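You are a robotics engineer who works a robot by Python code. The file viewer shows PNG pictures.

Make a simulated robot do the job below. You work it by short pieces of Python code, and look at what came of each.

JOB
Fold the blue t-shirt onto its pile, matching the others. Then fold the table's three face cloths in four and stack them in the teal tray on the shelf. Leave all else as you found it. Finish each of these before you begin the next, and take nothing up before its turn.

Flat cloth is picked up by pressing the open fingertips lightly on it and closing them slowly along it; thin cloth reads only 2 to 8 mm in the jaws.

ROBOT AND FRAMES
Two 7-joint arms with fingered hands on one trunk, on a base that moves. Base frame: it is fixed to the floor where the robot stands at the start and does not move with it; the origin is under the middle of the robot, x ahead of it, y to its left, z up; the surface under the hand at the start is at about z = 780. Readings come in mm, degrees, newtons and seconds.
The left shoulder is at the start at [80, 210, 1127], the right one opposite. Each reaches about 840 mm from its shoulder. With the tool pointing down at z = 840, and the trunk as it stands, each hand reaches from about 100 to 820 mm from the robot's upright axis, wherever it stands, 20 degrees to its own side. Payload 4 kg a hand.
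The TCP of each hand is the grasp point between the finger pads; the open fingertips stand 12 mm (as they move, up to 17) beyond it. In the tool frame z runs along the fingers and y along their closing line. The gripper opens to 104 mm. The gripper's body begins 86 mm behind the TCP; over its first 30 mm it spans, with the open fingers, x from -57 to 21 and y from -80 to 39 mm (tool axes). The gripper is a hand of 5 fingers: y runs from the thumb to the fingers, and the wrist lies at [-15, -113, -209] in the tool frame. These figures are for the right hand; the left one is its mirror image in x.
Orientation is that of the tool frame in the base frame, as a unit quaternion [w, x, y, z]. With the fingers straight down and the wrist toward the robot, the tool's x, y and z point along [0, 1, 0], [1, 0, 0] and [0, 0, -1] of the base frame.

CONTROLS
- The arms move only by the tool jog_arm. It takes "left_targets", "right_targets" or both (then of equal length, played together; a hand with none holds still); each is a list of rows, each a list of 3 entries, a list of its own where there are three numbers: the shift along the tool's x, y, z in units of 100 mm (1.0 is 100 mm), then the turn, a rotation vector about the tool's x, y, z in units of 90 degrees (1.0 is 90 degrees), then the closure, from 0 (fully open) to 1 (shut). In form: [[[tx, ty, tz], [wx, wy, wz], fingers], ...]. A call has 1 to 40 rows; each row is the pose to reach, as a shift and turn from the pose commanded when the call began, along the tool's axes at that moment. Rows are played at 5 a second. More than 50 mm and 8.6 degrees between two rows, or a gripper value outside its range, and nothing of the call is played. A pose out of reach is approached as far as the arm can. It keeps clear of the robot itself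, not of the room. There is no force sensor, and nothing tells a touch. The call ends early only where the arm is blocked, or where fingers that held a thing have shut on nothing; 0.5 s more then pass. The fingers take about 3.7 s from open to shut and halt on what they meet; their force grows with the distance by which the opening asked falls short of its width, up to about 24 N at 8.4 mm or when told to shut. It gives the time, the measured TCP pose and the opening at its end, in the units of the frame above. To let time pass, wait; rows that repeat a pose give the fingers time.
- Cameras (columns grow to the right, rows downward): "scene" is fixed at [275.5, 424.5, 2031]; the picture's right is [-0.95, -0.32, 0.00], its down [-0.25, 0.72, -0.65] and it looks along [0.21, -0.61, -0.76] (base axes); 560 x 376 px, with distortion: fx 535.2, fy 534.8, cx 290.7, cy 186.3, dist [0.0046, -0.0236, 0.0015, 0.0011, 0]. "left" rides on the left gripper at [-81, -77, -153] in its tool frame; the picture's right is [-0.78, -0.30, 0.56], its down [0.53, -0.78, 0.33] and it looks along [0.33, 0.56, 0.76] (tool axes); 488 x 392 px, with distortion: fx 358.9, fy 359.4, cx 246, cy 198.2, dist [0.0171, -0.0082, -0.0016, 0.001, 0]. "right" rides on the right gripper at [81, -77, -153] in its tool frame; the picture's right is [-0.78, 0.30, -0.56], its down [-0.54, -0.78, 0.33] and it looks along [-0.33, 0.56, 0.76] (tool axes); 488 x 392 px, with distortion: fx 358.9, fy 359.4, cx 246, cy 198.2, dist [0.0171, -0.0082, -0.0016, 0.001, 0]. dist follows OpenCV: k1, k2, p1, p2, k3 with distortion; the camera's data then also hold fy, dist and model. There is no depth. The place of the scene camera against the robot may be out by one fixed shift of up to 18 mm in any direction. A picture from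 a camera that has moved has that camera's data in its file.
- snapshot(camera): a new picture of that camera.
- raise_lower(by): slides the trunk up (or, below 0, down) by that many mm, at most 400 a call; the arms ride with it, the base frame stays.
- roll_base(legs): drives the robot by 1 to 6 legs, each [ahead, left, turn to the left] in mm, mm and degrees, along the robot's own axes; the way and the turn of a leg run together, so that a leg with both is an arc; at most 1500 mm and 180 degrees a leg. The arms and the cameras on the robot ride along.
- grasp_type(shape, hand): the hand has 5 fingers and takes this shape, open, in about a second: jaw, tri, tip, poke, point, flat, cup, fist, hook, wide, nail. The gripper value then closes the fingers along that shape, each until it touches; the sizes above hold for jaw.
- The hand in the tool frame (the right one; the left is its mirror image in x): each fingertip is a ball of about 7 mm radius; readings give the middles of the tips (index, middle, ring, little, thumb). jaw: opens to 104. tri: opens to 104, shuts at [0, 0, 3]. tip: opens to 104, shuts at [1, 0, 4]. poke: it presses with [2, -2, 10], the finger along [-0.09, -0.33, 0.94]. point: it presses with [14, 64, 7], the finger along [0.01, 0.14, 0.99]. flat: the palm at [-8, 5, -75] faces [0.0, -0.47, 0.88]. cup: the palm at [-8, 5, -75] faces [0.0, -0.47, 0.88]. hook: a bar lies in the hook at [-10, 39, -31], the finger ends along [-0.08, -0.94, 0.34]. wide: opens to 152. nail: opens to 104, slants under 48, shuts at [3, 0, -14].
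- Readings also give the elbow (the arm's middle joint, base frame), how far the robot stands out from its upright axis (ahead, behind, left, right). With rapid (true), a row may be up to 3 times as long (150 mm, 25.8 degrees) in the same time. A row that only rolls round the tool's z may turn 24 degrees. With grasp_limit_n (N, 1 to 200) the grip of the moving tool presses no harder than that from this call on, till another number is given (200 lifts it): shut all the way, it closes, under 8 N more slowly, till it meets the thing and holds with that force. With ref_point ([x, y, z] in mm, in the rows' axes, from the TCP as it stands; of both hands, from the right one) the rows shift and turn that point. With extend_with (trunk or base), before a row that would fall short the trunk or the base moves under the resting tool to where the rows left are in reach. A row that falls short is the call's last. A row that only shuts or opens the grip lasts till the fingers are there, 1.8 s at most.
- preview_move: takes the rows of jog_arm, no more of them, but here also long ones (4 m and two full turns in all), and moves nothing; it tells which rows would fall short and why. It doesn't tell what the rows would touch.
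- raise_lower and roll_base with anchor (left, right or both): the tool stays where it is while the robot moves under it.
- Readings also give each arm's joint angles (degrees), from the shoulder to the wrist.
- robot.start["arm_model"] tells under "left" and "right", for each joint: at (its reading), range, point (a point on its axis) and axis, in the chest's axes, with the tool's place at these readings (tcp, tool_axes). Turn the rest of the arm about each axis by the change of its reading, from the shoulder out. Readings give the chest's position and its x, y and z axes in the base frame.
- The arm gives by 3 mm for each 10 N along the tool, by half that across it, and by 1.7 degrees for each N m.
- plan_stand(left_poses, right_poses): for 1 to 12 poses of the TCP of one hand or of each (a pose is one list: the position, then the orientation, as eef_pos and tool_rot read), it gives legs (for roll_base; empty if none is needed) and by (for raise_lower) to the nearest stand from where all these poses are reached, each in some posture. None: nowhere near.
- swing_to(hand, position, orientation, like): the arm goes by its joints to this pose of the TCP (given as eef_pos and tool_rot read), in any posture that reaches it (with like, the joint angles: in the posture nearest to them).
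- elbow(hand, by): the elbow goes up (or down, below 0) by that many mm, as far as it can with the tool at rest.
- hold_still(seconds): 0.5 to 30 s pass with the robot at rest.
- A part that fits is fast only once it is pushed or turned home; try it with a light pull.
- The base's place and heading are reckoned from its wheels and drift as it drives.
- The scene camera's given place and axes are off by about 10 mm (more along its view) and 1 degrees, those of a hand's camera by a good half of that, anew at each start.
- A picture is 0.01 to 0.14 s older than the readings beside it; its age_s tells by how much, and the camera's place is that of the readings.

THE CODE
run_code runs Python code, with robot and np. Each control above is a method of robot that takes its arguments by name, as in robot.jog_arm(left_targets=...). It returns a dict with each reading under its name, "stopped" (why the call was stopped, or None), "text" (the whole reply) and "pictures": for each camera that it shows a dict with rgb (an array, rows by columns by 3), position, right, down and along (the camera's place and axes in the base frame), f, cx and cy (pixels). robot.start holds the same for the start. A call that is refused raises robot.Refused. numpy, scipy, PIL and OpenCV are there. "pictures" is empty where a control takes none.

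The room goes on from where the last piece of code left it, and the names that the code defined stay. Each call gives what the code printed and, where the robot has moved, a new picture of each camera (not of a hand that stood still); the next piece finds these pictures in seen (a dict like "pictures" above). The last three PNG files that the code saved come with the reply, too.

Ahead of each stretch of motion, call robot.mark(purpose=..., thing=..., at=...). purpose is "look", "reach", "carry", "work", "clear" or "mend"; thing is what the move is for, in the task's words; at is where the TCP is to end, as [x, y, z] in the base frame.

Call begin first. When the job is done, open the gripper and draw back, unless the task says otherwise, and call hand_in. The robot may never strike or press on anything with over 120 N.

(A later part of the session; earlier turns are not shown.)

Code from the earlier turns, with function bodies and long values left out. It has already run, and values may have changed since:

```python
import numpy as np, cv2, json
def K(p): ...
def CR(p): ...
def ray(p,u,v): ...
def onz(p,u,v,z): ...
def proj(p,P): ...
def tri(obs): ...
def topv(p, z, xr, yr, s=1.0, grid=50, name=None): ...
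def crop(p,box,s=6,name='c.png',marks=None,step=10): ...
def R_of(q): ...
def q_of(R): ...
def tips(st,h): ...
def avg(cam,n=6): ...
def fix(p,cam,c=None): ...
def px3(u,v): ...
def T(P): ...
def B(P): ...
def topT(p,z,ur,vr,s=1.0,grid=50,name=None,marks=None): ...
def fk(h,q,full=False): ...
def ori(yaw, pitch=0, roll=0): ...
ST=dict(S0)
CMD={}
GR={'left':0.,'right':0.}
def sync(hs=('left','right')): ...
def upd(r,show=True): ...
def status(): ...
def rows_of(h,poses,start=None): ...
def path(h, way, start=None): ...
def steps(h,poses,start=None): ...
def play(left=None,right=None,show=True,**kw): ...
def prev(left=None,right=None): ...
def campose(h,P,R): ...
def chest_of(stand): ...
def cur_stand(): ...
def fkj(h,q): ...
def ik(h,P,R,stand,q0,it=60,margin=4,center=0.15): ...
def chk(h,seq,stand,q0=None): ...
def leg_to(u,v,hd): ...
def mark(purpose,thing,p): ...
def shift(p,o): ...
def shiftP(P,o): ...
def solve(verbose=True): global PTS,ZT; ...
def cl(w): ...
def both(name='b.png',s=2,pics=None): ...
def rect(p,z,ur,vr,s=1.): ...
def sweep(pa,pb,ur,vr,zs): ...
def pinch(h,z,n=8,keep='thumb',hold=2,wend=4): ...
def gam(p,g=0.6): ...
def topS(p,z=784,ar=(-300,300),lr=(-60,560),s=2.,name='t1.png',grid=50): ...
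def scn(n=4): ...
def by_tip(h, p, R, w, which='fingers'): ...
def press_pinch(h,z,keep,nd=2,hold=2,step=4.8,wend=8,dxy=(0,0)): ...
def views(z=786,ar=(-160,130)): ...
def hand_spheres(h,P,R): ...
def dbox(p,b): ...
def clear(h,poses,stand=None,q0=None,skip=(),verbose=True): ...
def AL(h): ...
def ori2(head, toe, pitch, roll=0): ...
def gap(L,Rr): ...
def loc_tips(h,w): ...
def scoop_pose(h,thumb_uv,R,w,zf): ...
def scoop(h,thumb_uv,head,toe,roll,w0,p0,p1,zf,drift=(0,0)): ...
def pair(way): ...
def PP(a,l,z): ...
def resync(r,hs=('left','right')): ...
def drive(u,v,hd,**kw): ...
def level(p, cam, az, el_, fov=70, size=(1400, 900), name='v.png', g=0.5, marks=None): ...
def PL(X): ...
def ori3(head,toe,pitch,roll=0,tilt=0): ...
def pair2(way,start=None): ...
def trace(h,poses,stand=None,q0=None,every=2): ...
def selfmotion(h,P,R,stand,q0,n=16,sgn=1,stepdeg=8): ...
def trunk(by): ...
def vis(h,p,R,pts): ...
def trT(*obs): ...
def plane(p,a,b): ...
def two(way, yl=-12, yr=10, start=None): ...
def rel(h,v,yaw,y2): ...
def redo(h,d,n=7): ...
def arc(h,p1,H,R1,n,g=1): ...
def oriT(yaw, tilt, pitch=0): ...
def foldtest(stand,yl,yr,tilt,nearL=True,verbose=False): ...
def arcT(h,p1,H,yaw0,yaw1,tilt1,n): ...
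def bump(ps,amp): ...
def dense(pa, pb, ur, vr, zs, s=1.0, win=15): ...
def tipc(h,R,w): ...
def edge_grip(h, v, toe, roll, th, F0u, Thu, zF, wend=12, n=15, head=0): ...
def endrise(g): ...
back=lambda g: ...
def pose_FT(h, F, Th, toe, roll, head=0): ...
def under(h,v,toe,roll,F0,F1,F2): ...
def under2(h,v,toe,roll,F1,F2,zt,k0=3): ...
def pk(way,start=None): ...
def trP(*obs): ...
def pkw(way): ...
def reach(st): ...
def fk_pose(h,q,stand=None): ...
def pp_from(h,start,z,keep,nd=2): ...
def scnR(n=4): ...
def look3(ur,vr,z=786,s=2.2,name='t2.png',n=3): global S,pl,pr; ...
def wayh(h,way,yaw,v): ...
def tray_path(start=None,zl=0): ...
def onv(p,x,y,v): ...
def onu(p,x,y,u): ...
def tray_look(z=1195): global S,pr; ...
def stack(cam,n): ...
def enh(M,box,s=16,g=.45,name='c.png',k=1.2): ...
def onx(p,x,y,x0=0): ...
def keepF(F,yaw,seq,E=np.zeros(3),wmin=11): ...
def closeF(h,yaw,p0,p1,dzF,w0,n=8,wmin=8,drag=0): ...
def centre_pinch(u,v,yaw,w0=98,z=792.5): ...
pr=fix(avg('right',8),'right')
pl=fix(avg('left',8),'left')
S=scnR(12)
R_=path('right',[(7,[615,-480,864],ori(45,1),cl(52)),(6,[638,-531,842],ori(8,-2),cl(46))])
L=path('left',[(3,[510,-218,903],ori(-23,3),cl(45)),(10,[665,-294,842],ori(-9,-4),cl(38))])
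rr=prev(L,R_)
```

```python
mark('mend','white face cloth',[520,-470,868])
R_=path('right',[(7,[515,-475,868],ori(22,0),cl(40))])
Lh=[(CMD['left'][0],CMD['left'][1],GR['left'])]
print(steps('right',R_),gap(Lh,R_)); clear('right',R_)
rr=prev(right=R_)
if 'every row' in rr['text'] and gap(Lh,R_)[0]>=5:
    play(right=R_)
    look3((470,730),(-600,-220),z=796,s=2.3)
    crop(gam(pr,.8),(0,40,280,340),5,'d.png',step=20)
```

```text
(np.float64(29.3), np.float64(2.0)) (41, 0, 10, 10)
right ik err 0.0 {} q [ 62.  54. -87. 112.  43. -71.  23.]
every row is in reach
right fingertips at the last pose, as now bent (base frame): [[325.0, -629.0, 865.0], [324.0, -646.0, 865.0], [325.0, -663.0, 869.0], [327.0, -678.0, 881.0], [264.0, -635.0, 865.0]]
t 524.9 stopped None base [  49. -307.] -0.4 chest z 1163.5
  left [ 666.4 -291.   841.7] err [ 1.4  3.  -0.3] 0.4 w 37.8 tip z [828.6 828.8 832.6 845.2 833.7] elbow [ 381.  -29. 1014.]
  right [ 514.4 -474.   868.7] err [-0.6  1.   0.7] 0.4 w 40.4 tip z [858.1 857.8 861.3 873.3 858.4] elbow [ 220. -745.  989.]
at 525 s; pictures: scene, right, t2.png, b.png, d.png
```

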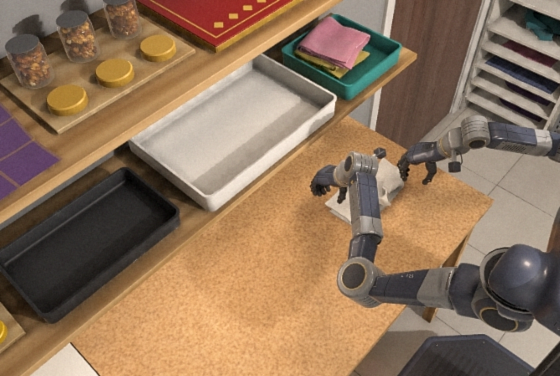

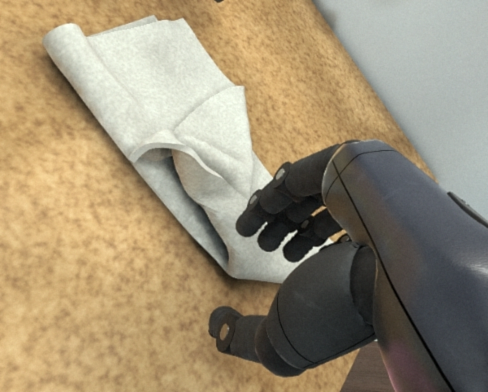

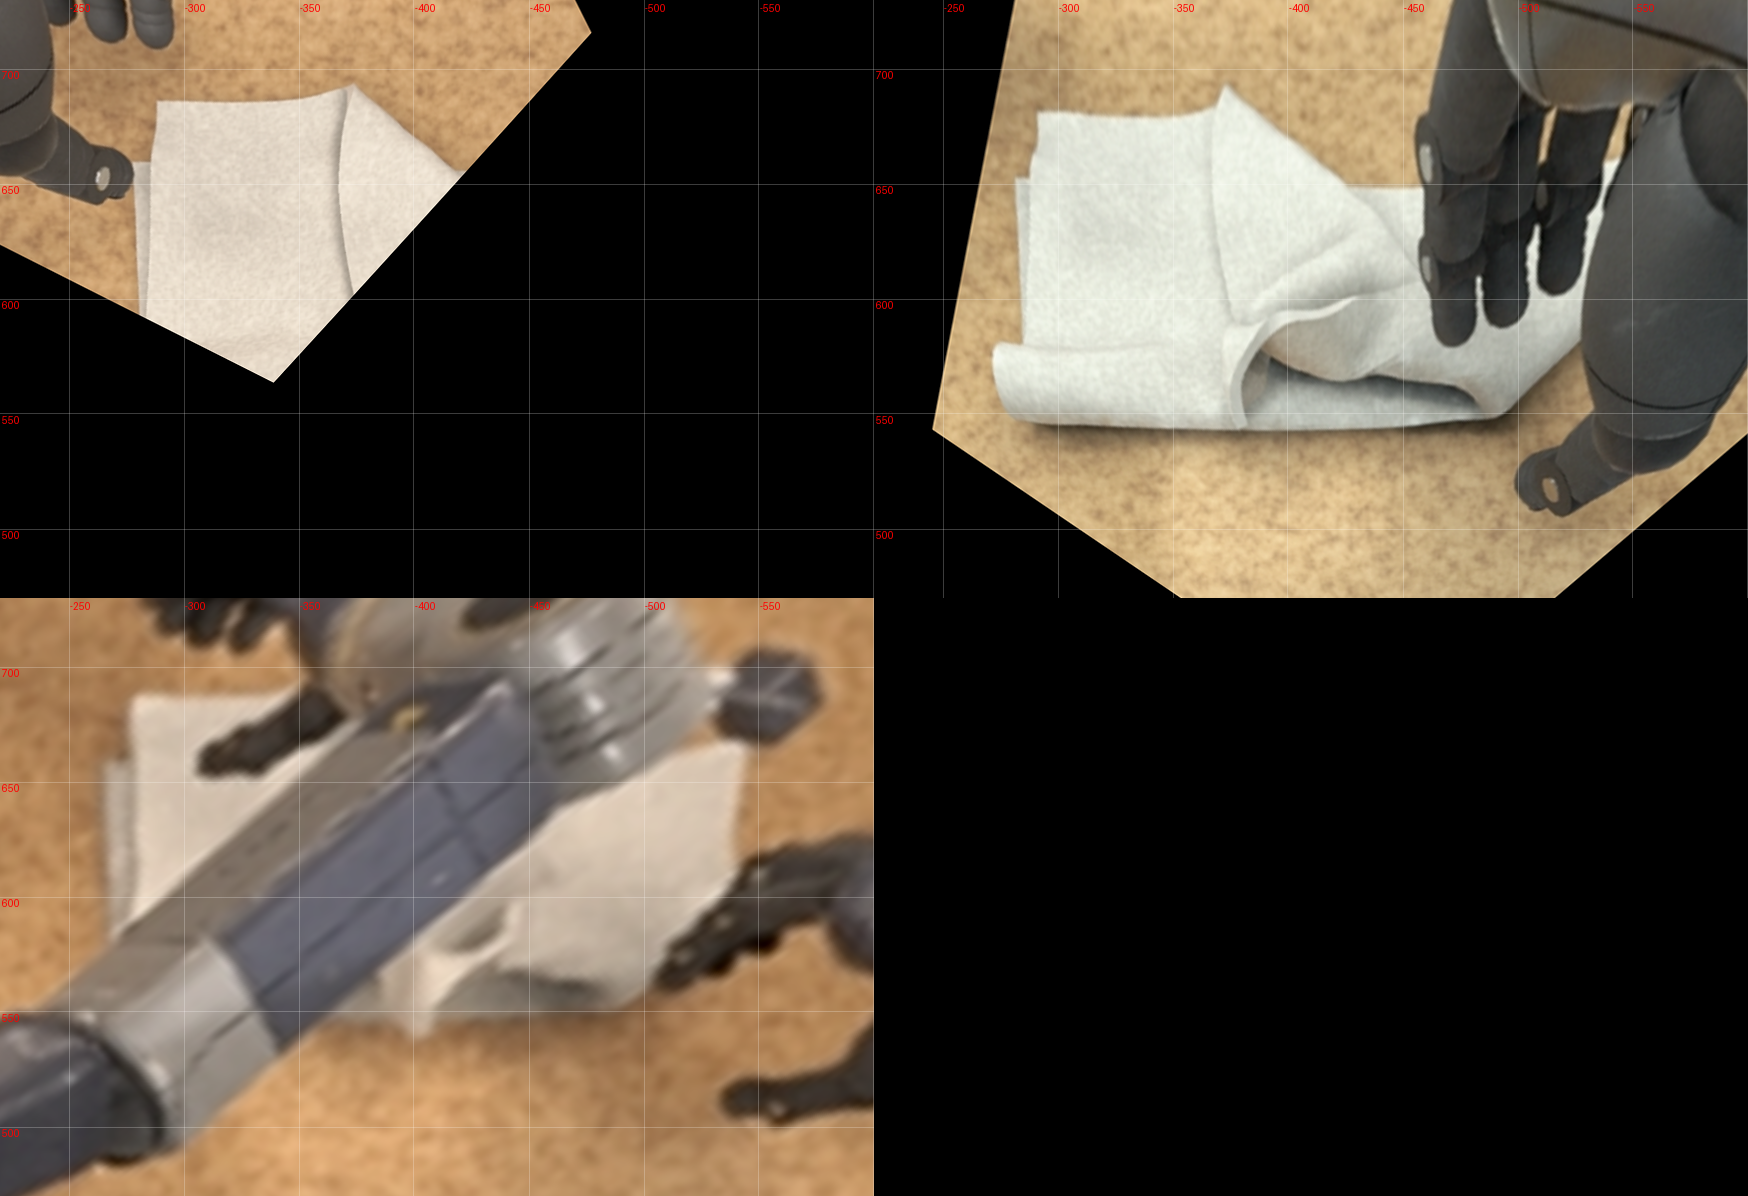

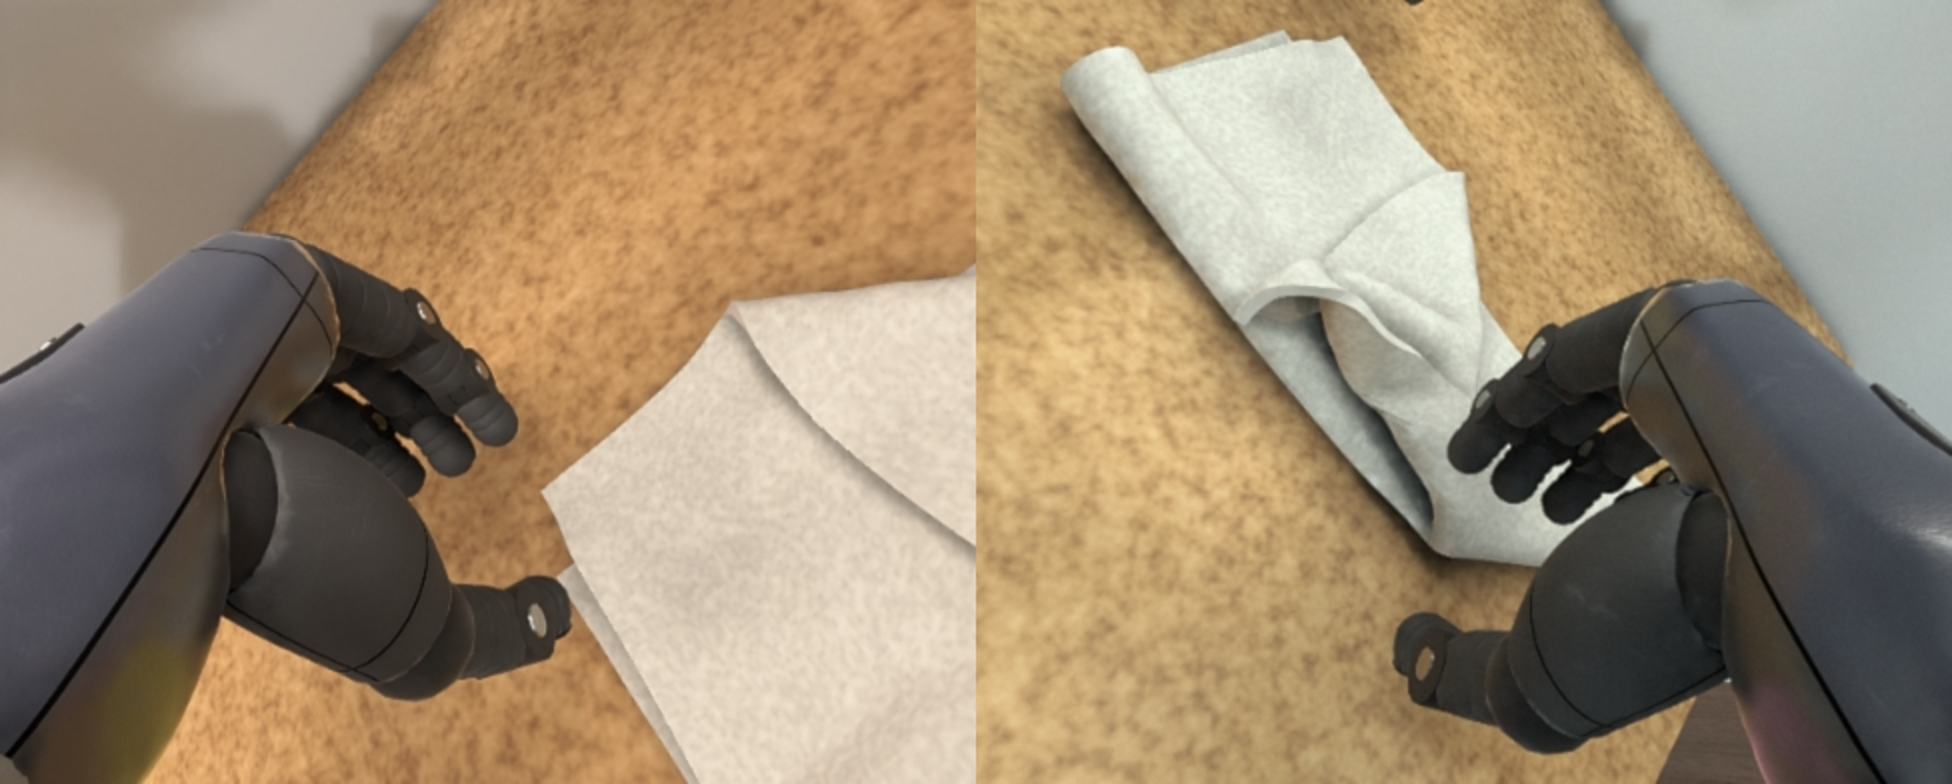

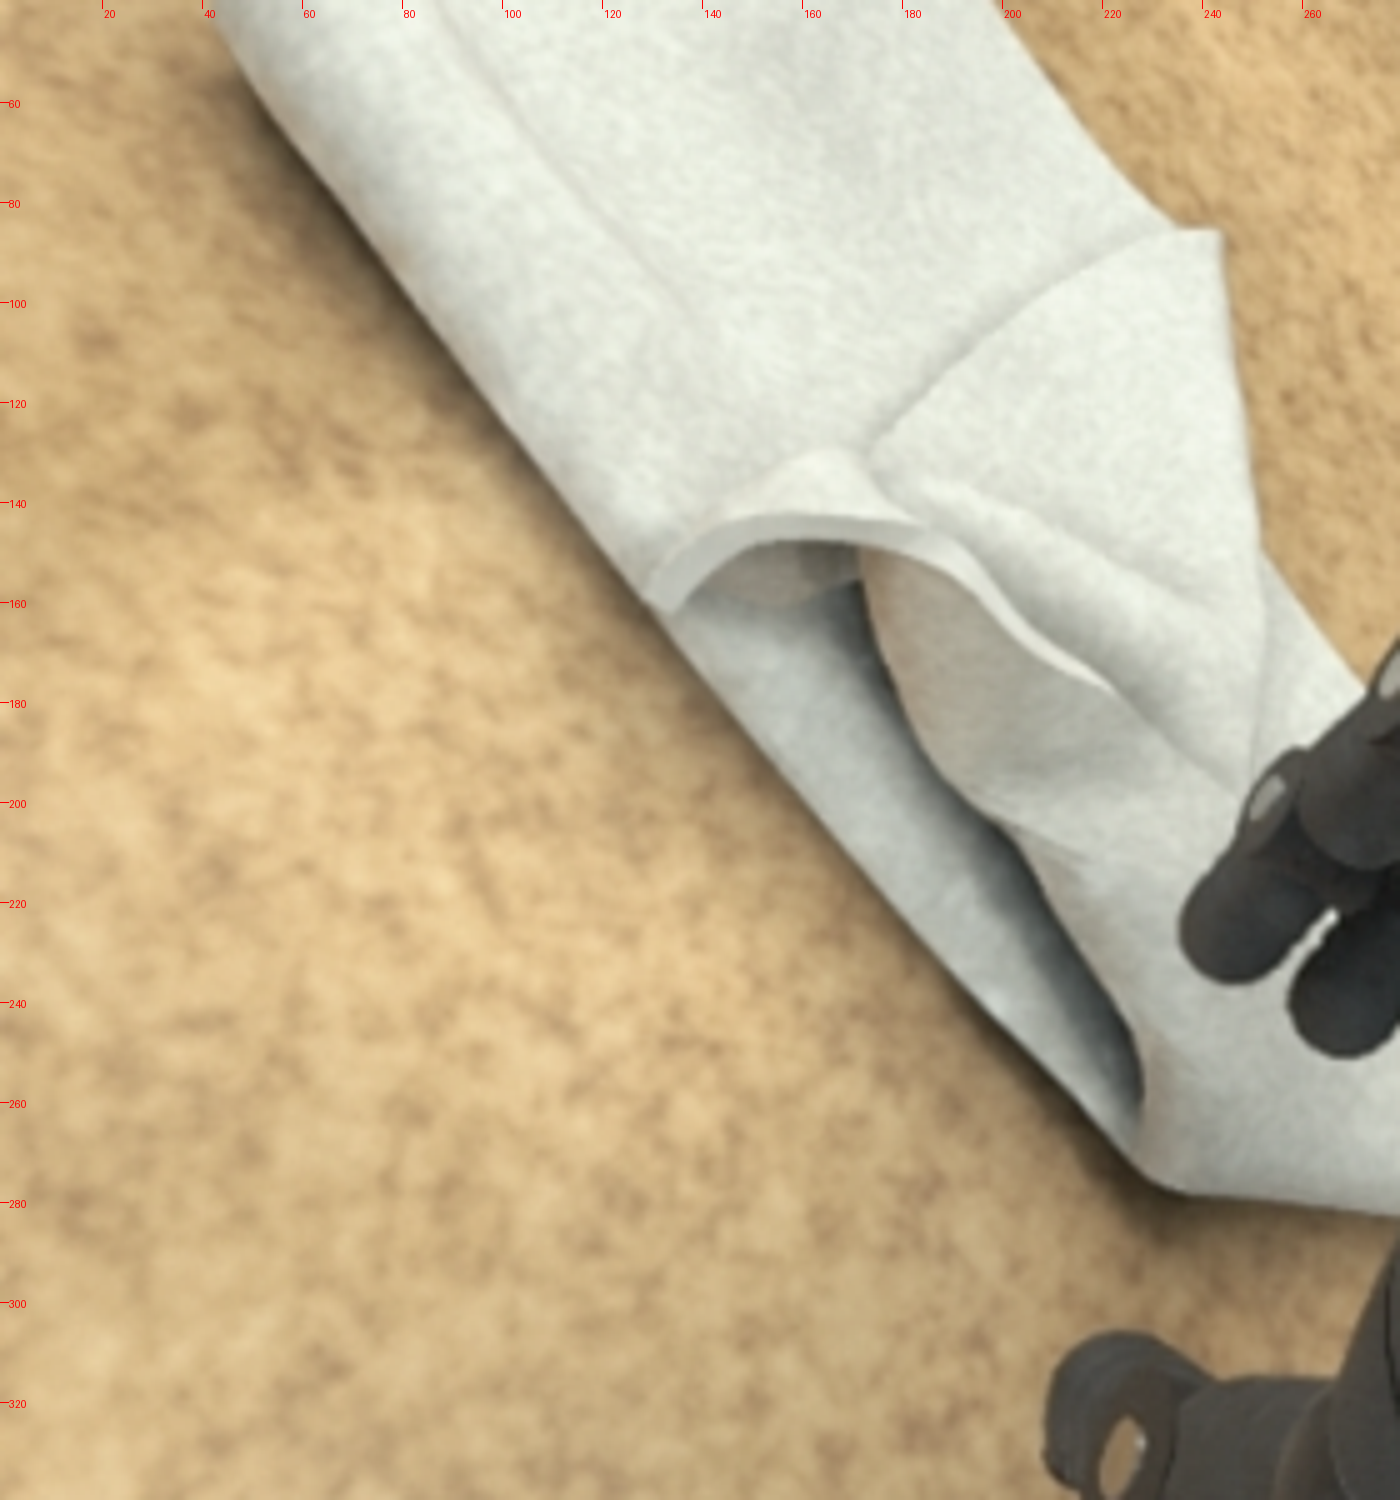

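```python
S=scnR(20); pr=fix(avg('right',10),'right')
crop(gam(S,1.0),(365,175,410,220),24,'c.png',step=5)
q=dict(pr); a=pr['rgb'].astype(float); q['rgb']=np.clip((a-90)*1.7,0,255).astype(np.uint8)
crop(q,(115,110,235,215),10,'d.png')
for px in [(131,160),(136,161),(145,148),(165,144),(165,130),(190,152),(205,169),(222,177),(157,161),(171,156),(174,130)]:
    print(px,[tuple(proj(S,onz(pr,*px,z))[0].round(1)) for z in (800,820,840)],[tuple(T(onz(pr,*px,z))[:2].round()) for z in (800,820,840)])
```

```text
(131, 160) [(np.float64(385.1), np.float64(207.5)), (np.float64(390.0), np.float64(204.5)), (np.float64(395.1), np.float64(201.5))] [(np.float64(543.0), np.float64(-381.0)), (np.float64(531.0), np.float64(-385.0)), (np.float64(520.0), np.float64(-389.0))]
(136, 161) [(np.float64(384.8), np.float64(206.6)), (np.float64(389.8), np.float64(203.7)), (np.float64(394.8), np.float64(200.7))] [(np.float64(545.0), np.float64(-383.0)), (np.float64(534.0), np.float64(-387.0)), (np.float64(522.0), np.float64(-391.0))]
(145, 148) [(np.float64(380.3), np.float64(205.3)), (np.float64(385.6), np.float64(202.5)), (np.float64(391.0), np.float64(199.6))] [(np.float64(558.0), np.float64(-378.0)), (np.float64(545.0), np.float64(-382.0)), (np.float64(532.0), np.float64(-387.0))]
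(165, 144) [(np.float64(376.8), np.float64(201.4)), (np.float64(382.4), np.float64(198.9)), (np.float64(388.0), np.float64(196.4))] [(np.float64(574.0), np.float64(-383.0)), (np.float64(560.0), np.float64(-387.0)), (np.float64(545.0), np.float64(-391.0))]
(165, 130) [(np.float64(372.7), np.float64(201.8)), (np.float64(378.6), np.float64(199.3)), (np.float64(384.6), np.float64(196.7))] [(np.float64(582.0), np.float64(-374.0)), (np.float64(567.0), np.float64(-379.0)), (np.float64(552.0), np.float64(-383.0))]
(190, 152) [(np.float64(376.0), np.float64(196.0)), (np.float64(381.6), np.float64(193.9)), (np.float64(387.3), np.float64(191.8))] [(np.float64(588.0), np.float64(-398.0)), (np.float64(573.0), np.float64(-401.0)), (np.float64(557.0), np.float64(-403.0))]
(205, 169) [(np.float64(379.1), np.float64(192.3)), (np.float64(384.4), np.float64(190.5)), (np.float64(389.9), np.float64(188.7))] [(np.float64(589.0), np.float64(-416.0)), (np.float64(574.0), np.float64(-417.0)), (np.float64(558.0), np.float64(-418.0))]
(222, 177) [(np.float64(379.4), np.float64(188.3)), (np.float64(384.6), np.float64(186.8)), (np.float64(390.0), np.float64(185.3))] [(np.float64(598.0), np.float64(-429.0)), (np.float64(582.0), np.float64(-429.0)), (np.float64(565.0), np.float64(-429.0))]
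(157, 161) [(np.float64(382.5), np.float64(202.6)), (np.float64(387.6), np.float64(200.0)), (np.float64(392.9), np.float64(197.4))] [(np.float64(559.0), np.float64(-391.0)), (np.float64(546.0), np.float64(-394.0)), (np.float64(533.0), np.float64(-397.0))]
(171, 156) [(np.float64(379.5), np.float64(199.9)), (np.float64(384.8), np.float64(197.5)), (np.float64(390.3), np.float64(195.1))] [(np.float64(571.0), np.float64(-393.0)), (np.float64(557.0), np.float64(-396.0)), (np.float64(543.0), np.float64(-399.0))]
(174, 130) [(np.float64(371.5), np.float64(199.9)), (np.float64(377.4), np.float64(197.6)), (np.float64(383.5), np.float64(195.1))] [(np.float64(589.0), np.float64(-377.0)), (np.float64(573.0), np.float64(-382.0)), (np.float64(558.0), np.float64(-386.0))]
at 525 s; pictures: c.png, d.png
```

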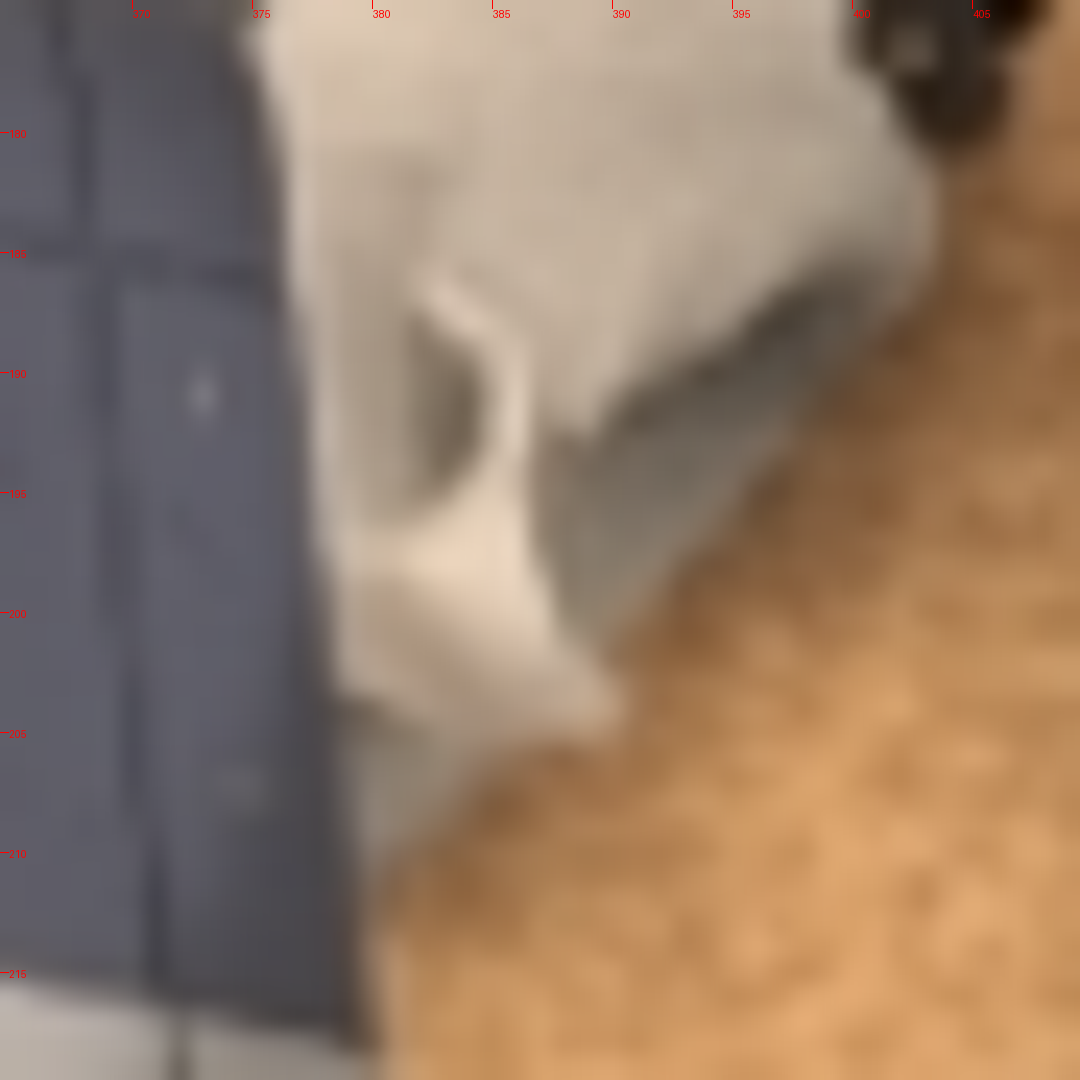

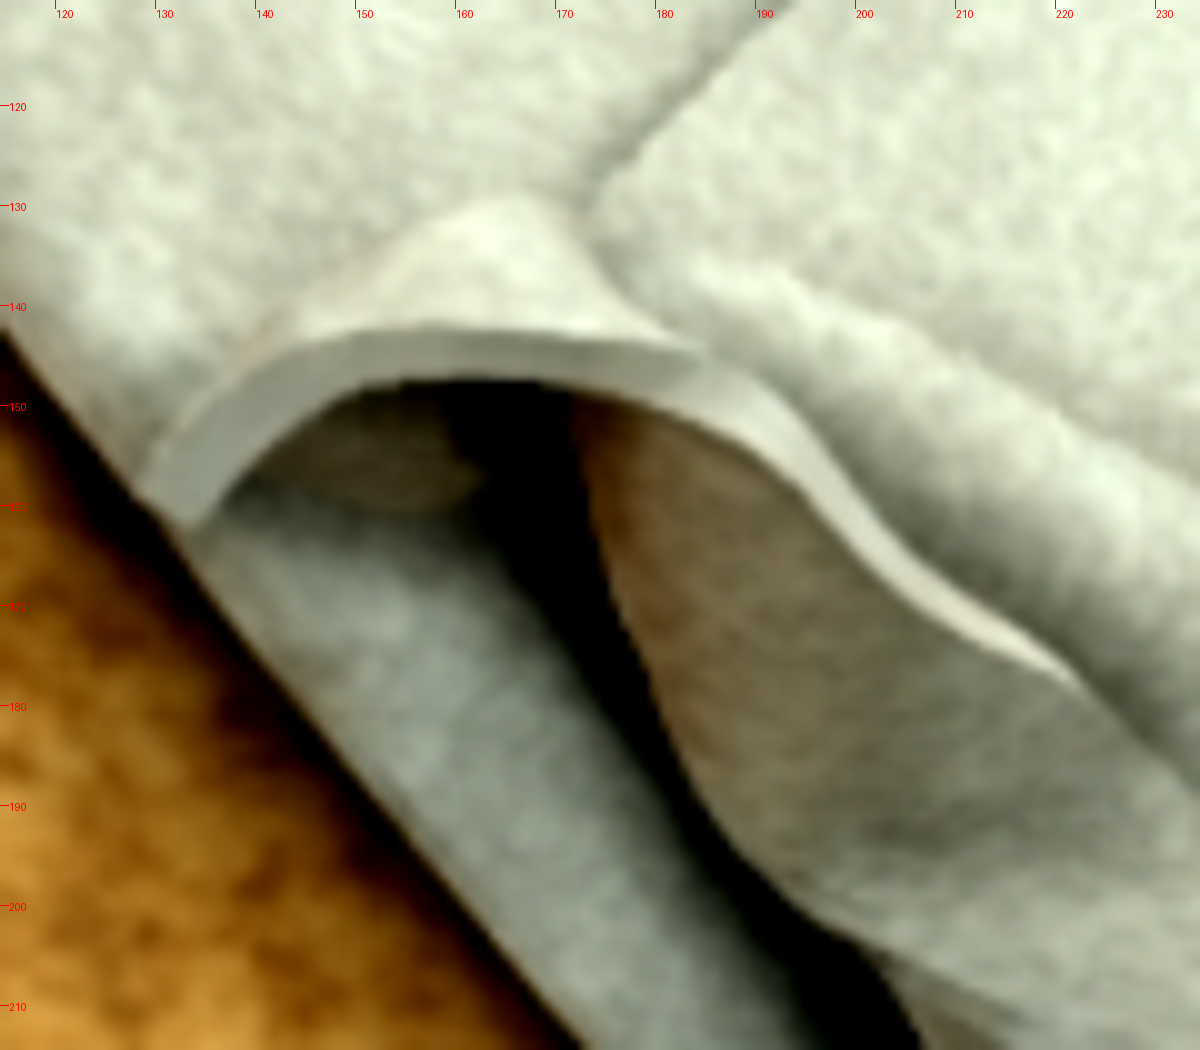

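```python
mark('mend','white face cloth',[547,-388,821])
R_=path('right',[(9,[545,-392,862],ori(90,2),cl(42)),(4,[547,-388,822],ori(90,2),cl(42))])
L=path('left',[(6,[668,-285,842],ori(-36,-2),cl(38))])
print(steps('left',L),steps('right',R_),gap(L,R_)); clear('left',L); clear('right',R_)
rr=prev(L,R_)
if 'every row' in rr['text'] and gap(L,R_)[0]>=5:
    play(L,R_)
    look3((470,730),(-600,-220),z=815,s=2.3)
    crop(gam(pr,.9),(140,160,340,380),5,'d.png',step=20)
```

```text
(np.float64(2.3), np.float64(4.5)) (np.float64(14.2), np.float64(7.6)) (26, 8, 10, 4)
left ik err 0.0 {'shelf': (47, 5, 9)} q [ 17.  61. -67.  64.  52. -61.   5.]
right ik err 0.0 {'shelf': (56, 8, 9), 'table': (53, 12, 0)} q [ 36.  59. -77.  74.  90. -72. -62.]
every row is in reach
left fingertips at the last pose, as now bent (base frame): [[519.0, -541.0, 837.0], [534.0, -532.0, 837.0], [548.0, -525.0, 841.0], [562.0, -519.0, 853.0], [497.0, -493.0, 840.0]]
right fingertips at the last pose, as now bent (base frame): [[363.0, -539.0, 820.0], [378.0, -546.0, 820.0], [393.0, -551.0, 825.0], [409.0, -556.0, 837.0], [347.0, -593.0, 819.0]]
t 527.8 stopped None base [  49. -307.] -0.4 chest z 1162.5
  left [ 670.  -281.4  841.6] err [ 2.   3.6 -0.4] 0.5 w 37.8 tip z [829.4 829.4 833.2 845.7 832.7] elbow [ 3.730e+02 -1.000e+00  1.015e+03]
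  right [ 547.8 -386.2  823.6] err [0.8 1.8 1.6] 0.6 w 41.1 tip z [813.6 813.7 818.6 829.7 812.4] elbow [ 321. -692. 1013.]
at 528 s; pictures: scene, right, left, t2.png, b.png, d.png
```

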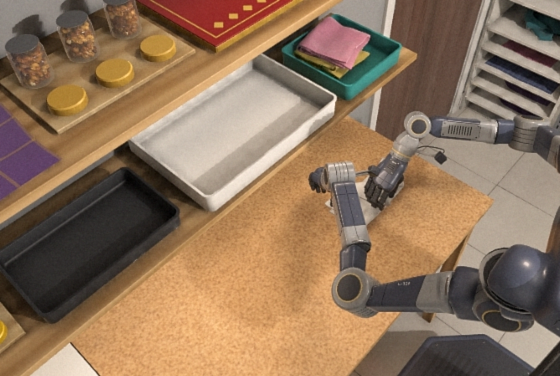

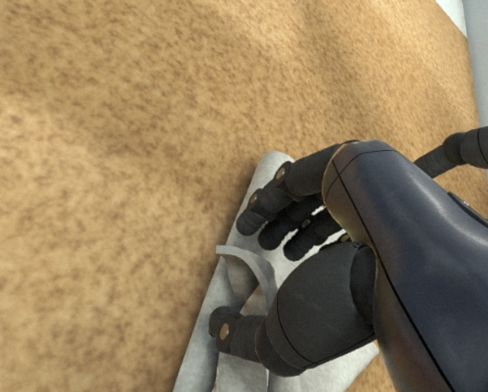

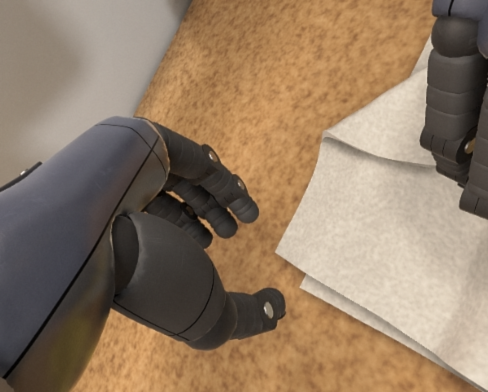

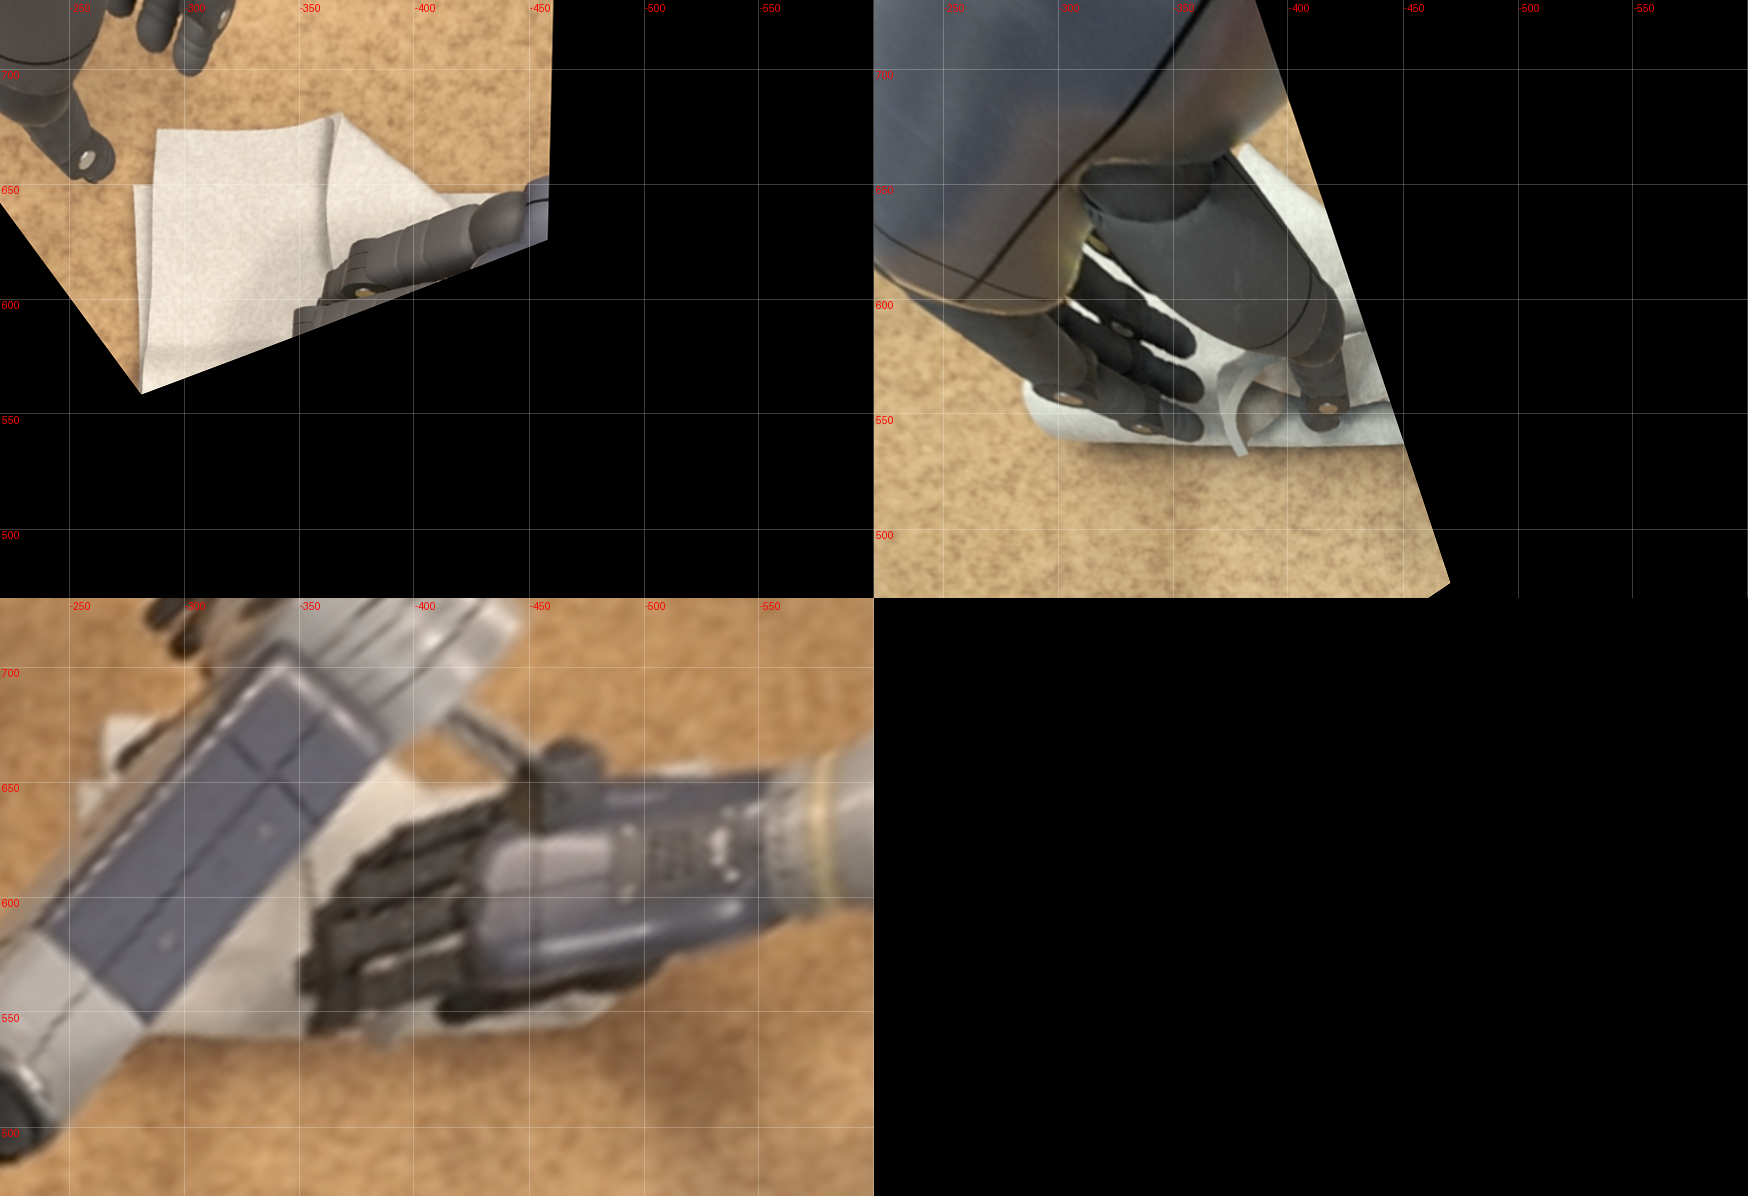

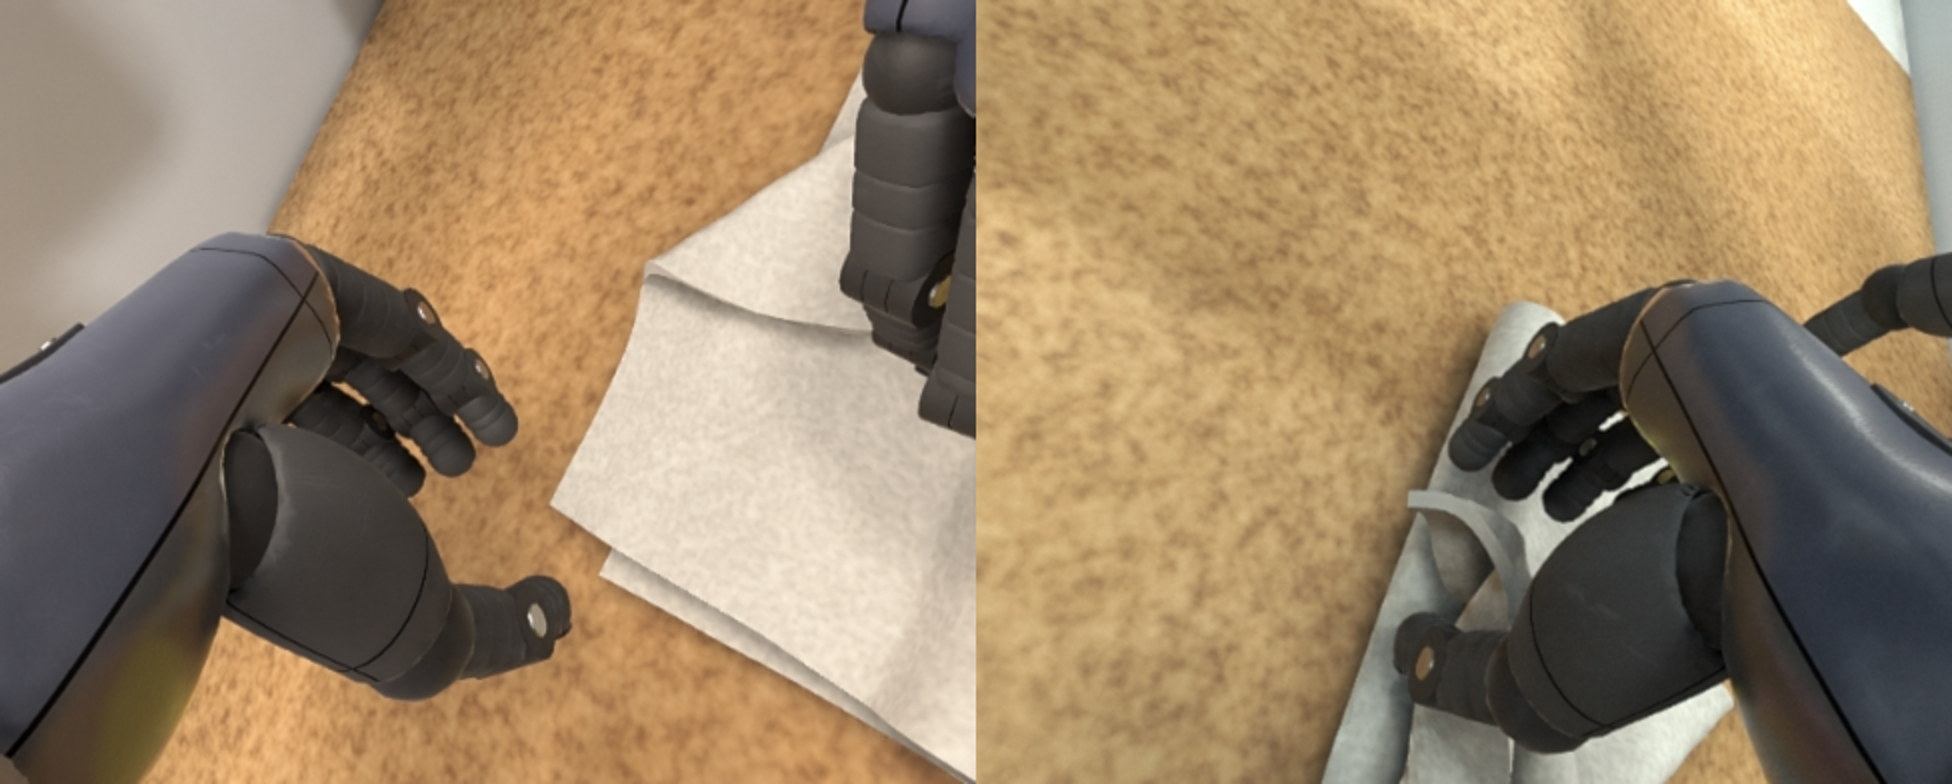

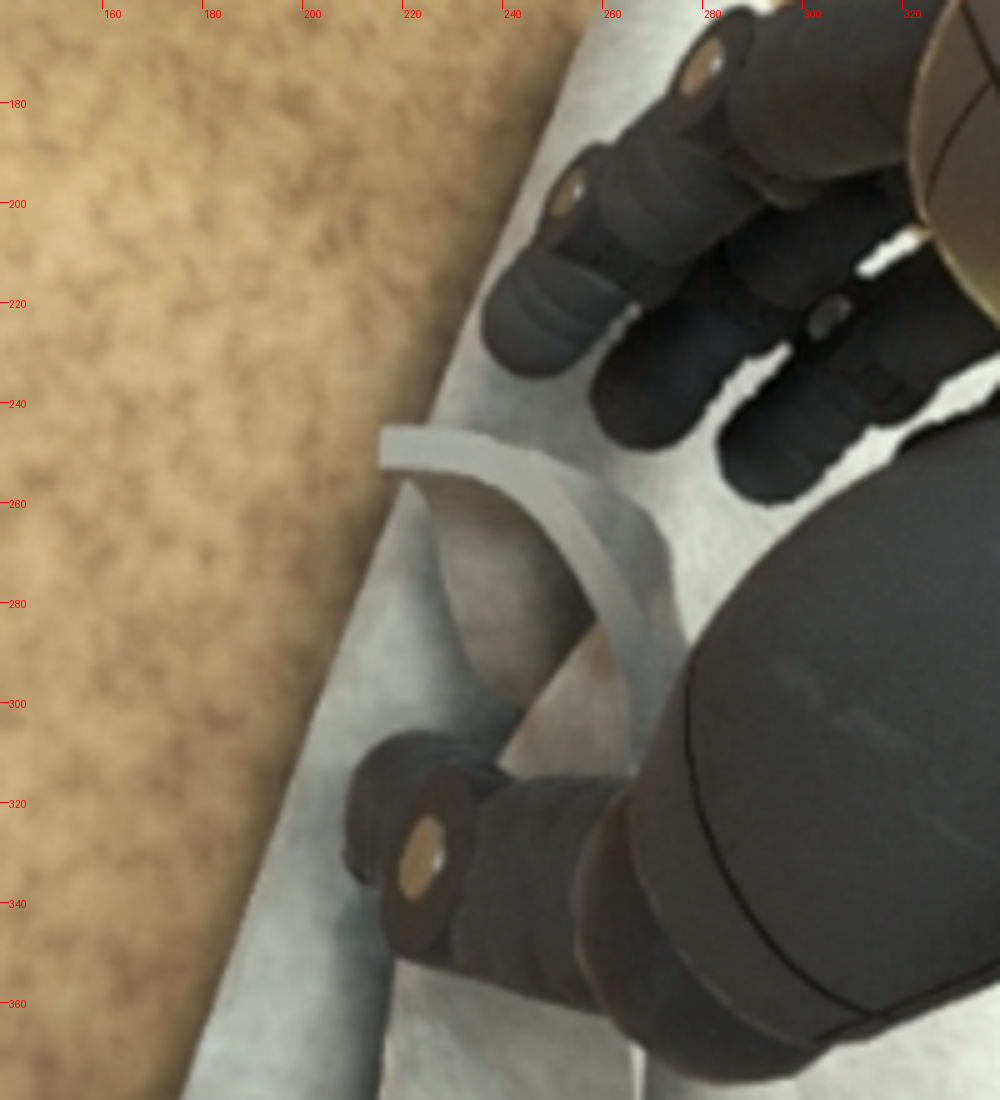

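```python
R_=path('right',[(9,[547,-384,820],ori(90,2),1),(2,[547,-384,820],ori(90,2),1)])
play(right=R_)
mark('mend','white face cloth',[555,-505,872])
R_=path('right',[(3,[542,-402,856],ori(88,4),1),(7,[553,-503,872],ori(72,6),1)])
L=path('left',[(4,[668,-285,842],ori(-36,-2),cl(38)),(6,[672,-301,825],ori(-14,-5),cl(38))])
print(steps('left',L),steps('right',R_),gap(L,R_)); clear('left',L); clear('right',R_)
rr=prev(L,R_)
if 'every row' in rr['text'] and gap(L,R_)[0]>=5:
    play(L,R_)
    look3((470,730),(-600,-220),z=787,s=2.3)
```

```text
t 531.7 stopped None base [  49. -307.] -0.4 chest z 1162.5
  left [ 670.  -281.5  841.6] err [ 2.   3.5 -0.4] 0.5 w 37.8 tip z [829.4 829.4 833.2 845.7 832.7] elbow [ 3.730e+02 -1.000e+00  1.015e+03]
  right [ 547.6 -382.   821. ] err [0.6 2.  1. ] 0.5 w 5.8 tip z [811.6 811.2 814.2 825.7 813.1] elbow [ 322. -689. 1011.]
(np.float64(5.7), np.float64(3.7)) (np.float64(19.8), np.float64(2.3)) (39, 2, 10, 4)
left ik err 0.0 {'shelf': (47, 0, 9), 'table': (50, 9, 0)} q [  9.  62. -68.  61.  37. -66.  34.]
right ik err 0.0 {} q [ 57.  60. -75.  82.  93. -74. -56.]
every row is in reach
left fingertips at the last pose, as now bent (base frame): [[526.0, -553.0, 819.0], [536.0, -539.0, 819.0], [546.0, -527.0, 823.0], [557.0, -516.0, 834.0], [487.0, -517.0, 824.0]]
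right fingertips at the last pose, as now bent (base frame): [[320.0, -664.0, 871.0], [333.0, -675.0, 871.0], [343.0, -689.0, 874.0], [355.0, -699.0, 886.0], [317.0, -678.0, 872.0]]
t 534.2 stopped None base [  49. -307.] -0.4 chest z 1163.2
  left [ 674.6 -298.3  825.1] err [2.6 2.7 0.1] 0.6 w 37.8 tip z [811.7 811.8 815.5 828.  817.4] elbow [ 384.  -36. 1015.]
  right [ 553.5 -502.7  872.9] err [0.5 0.3 0.9] 0.6 w 4.0 tip z [863.4 863.4 866.4 878.2 865.3] elbow [ 249. -751. 1017.]
at 534 s; pictures: scene, right, left, t2.png, b.png
```

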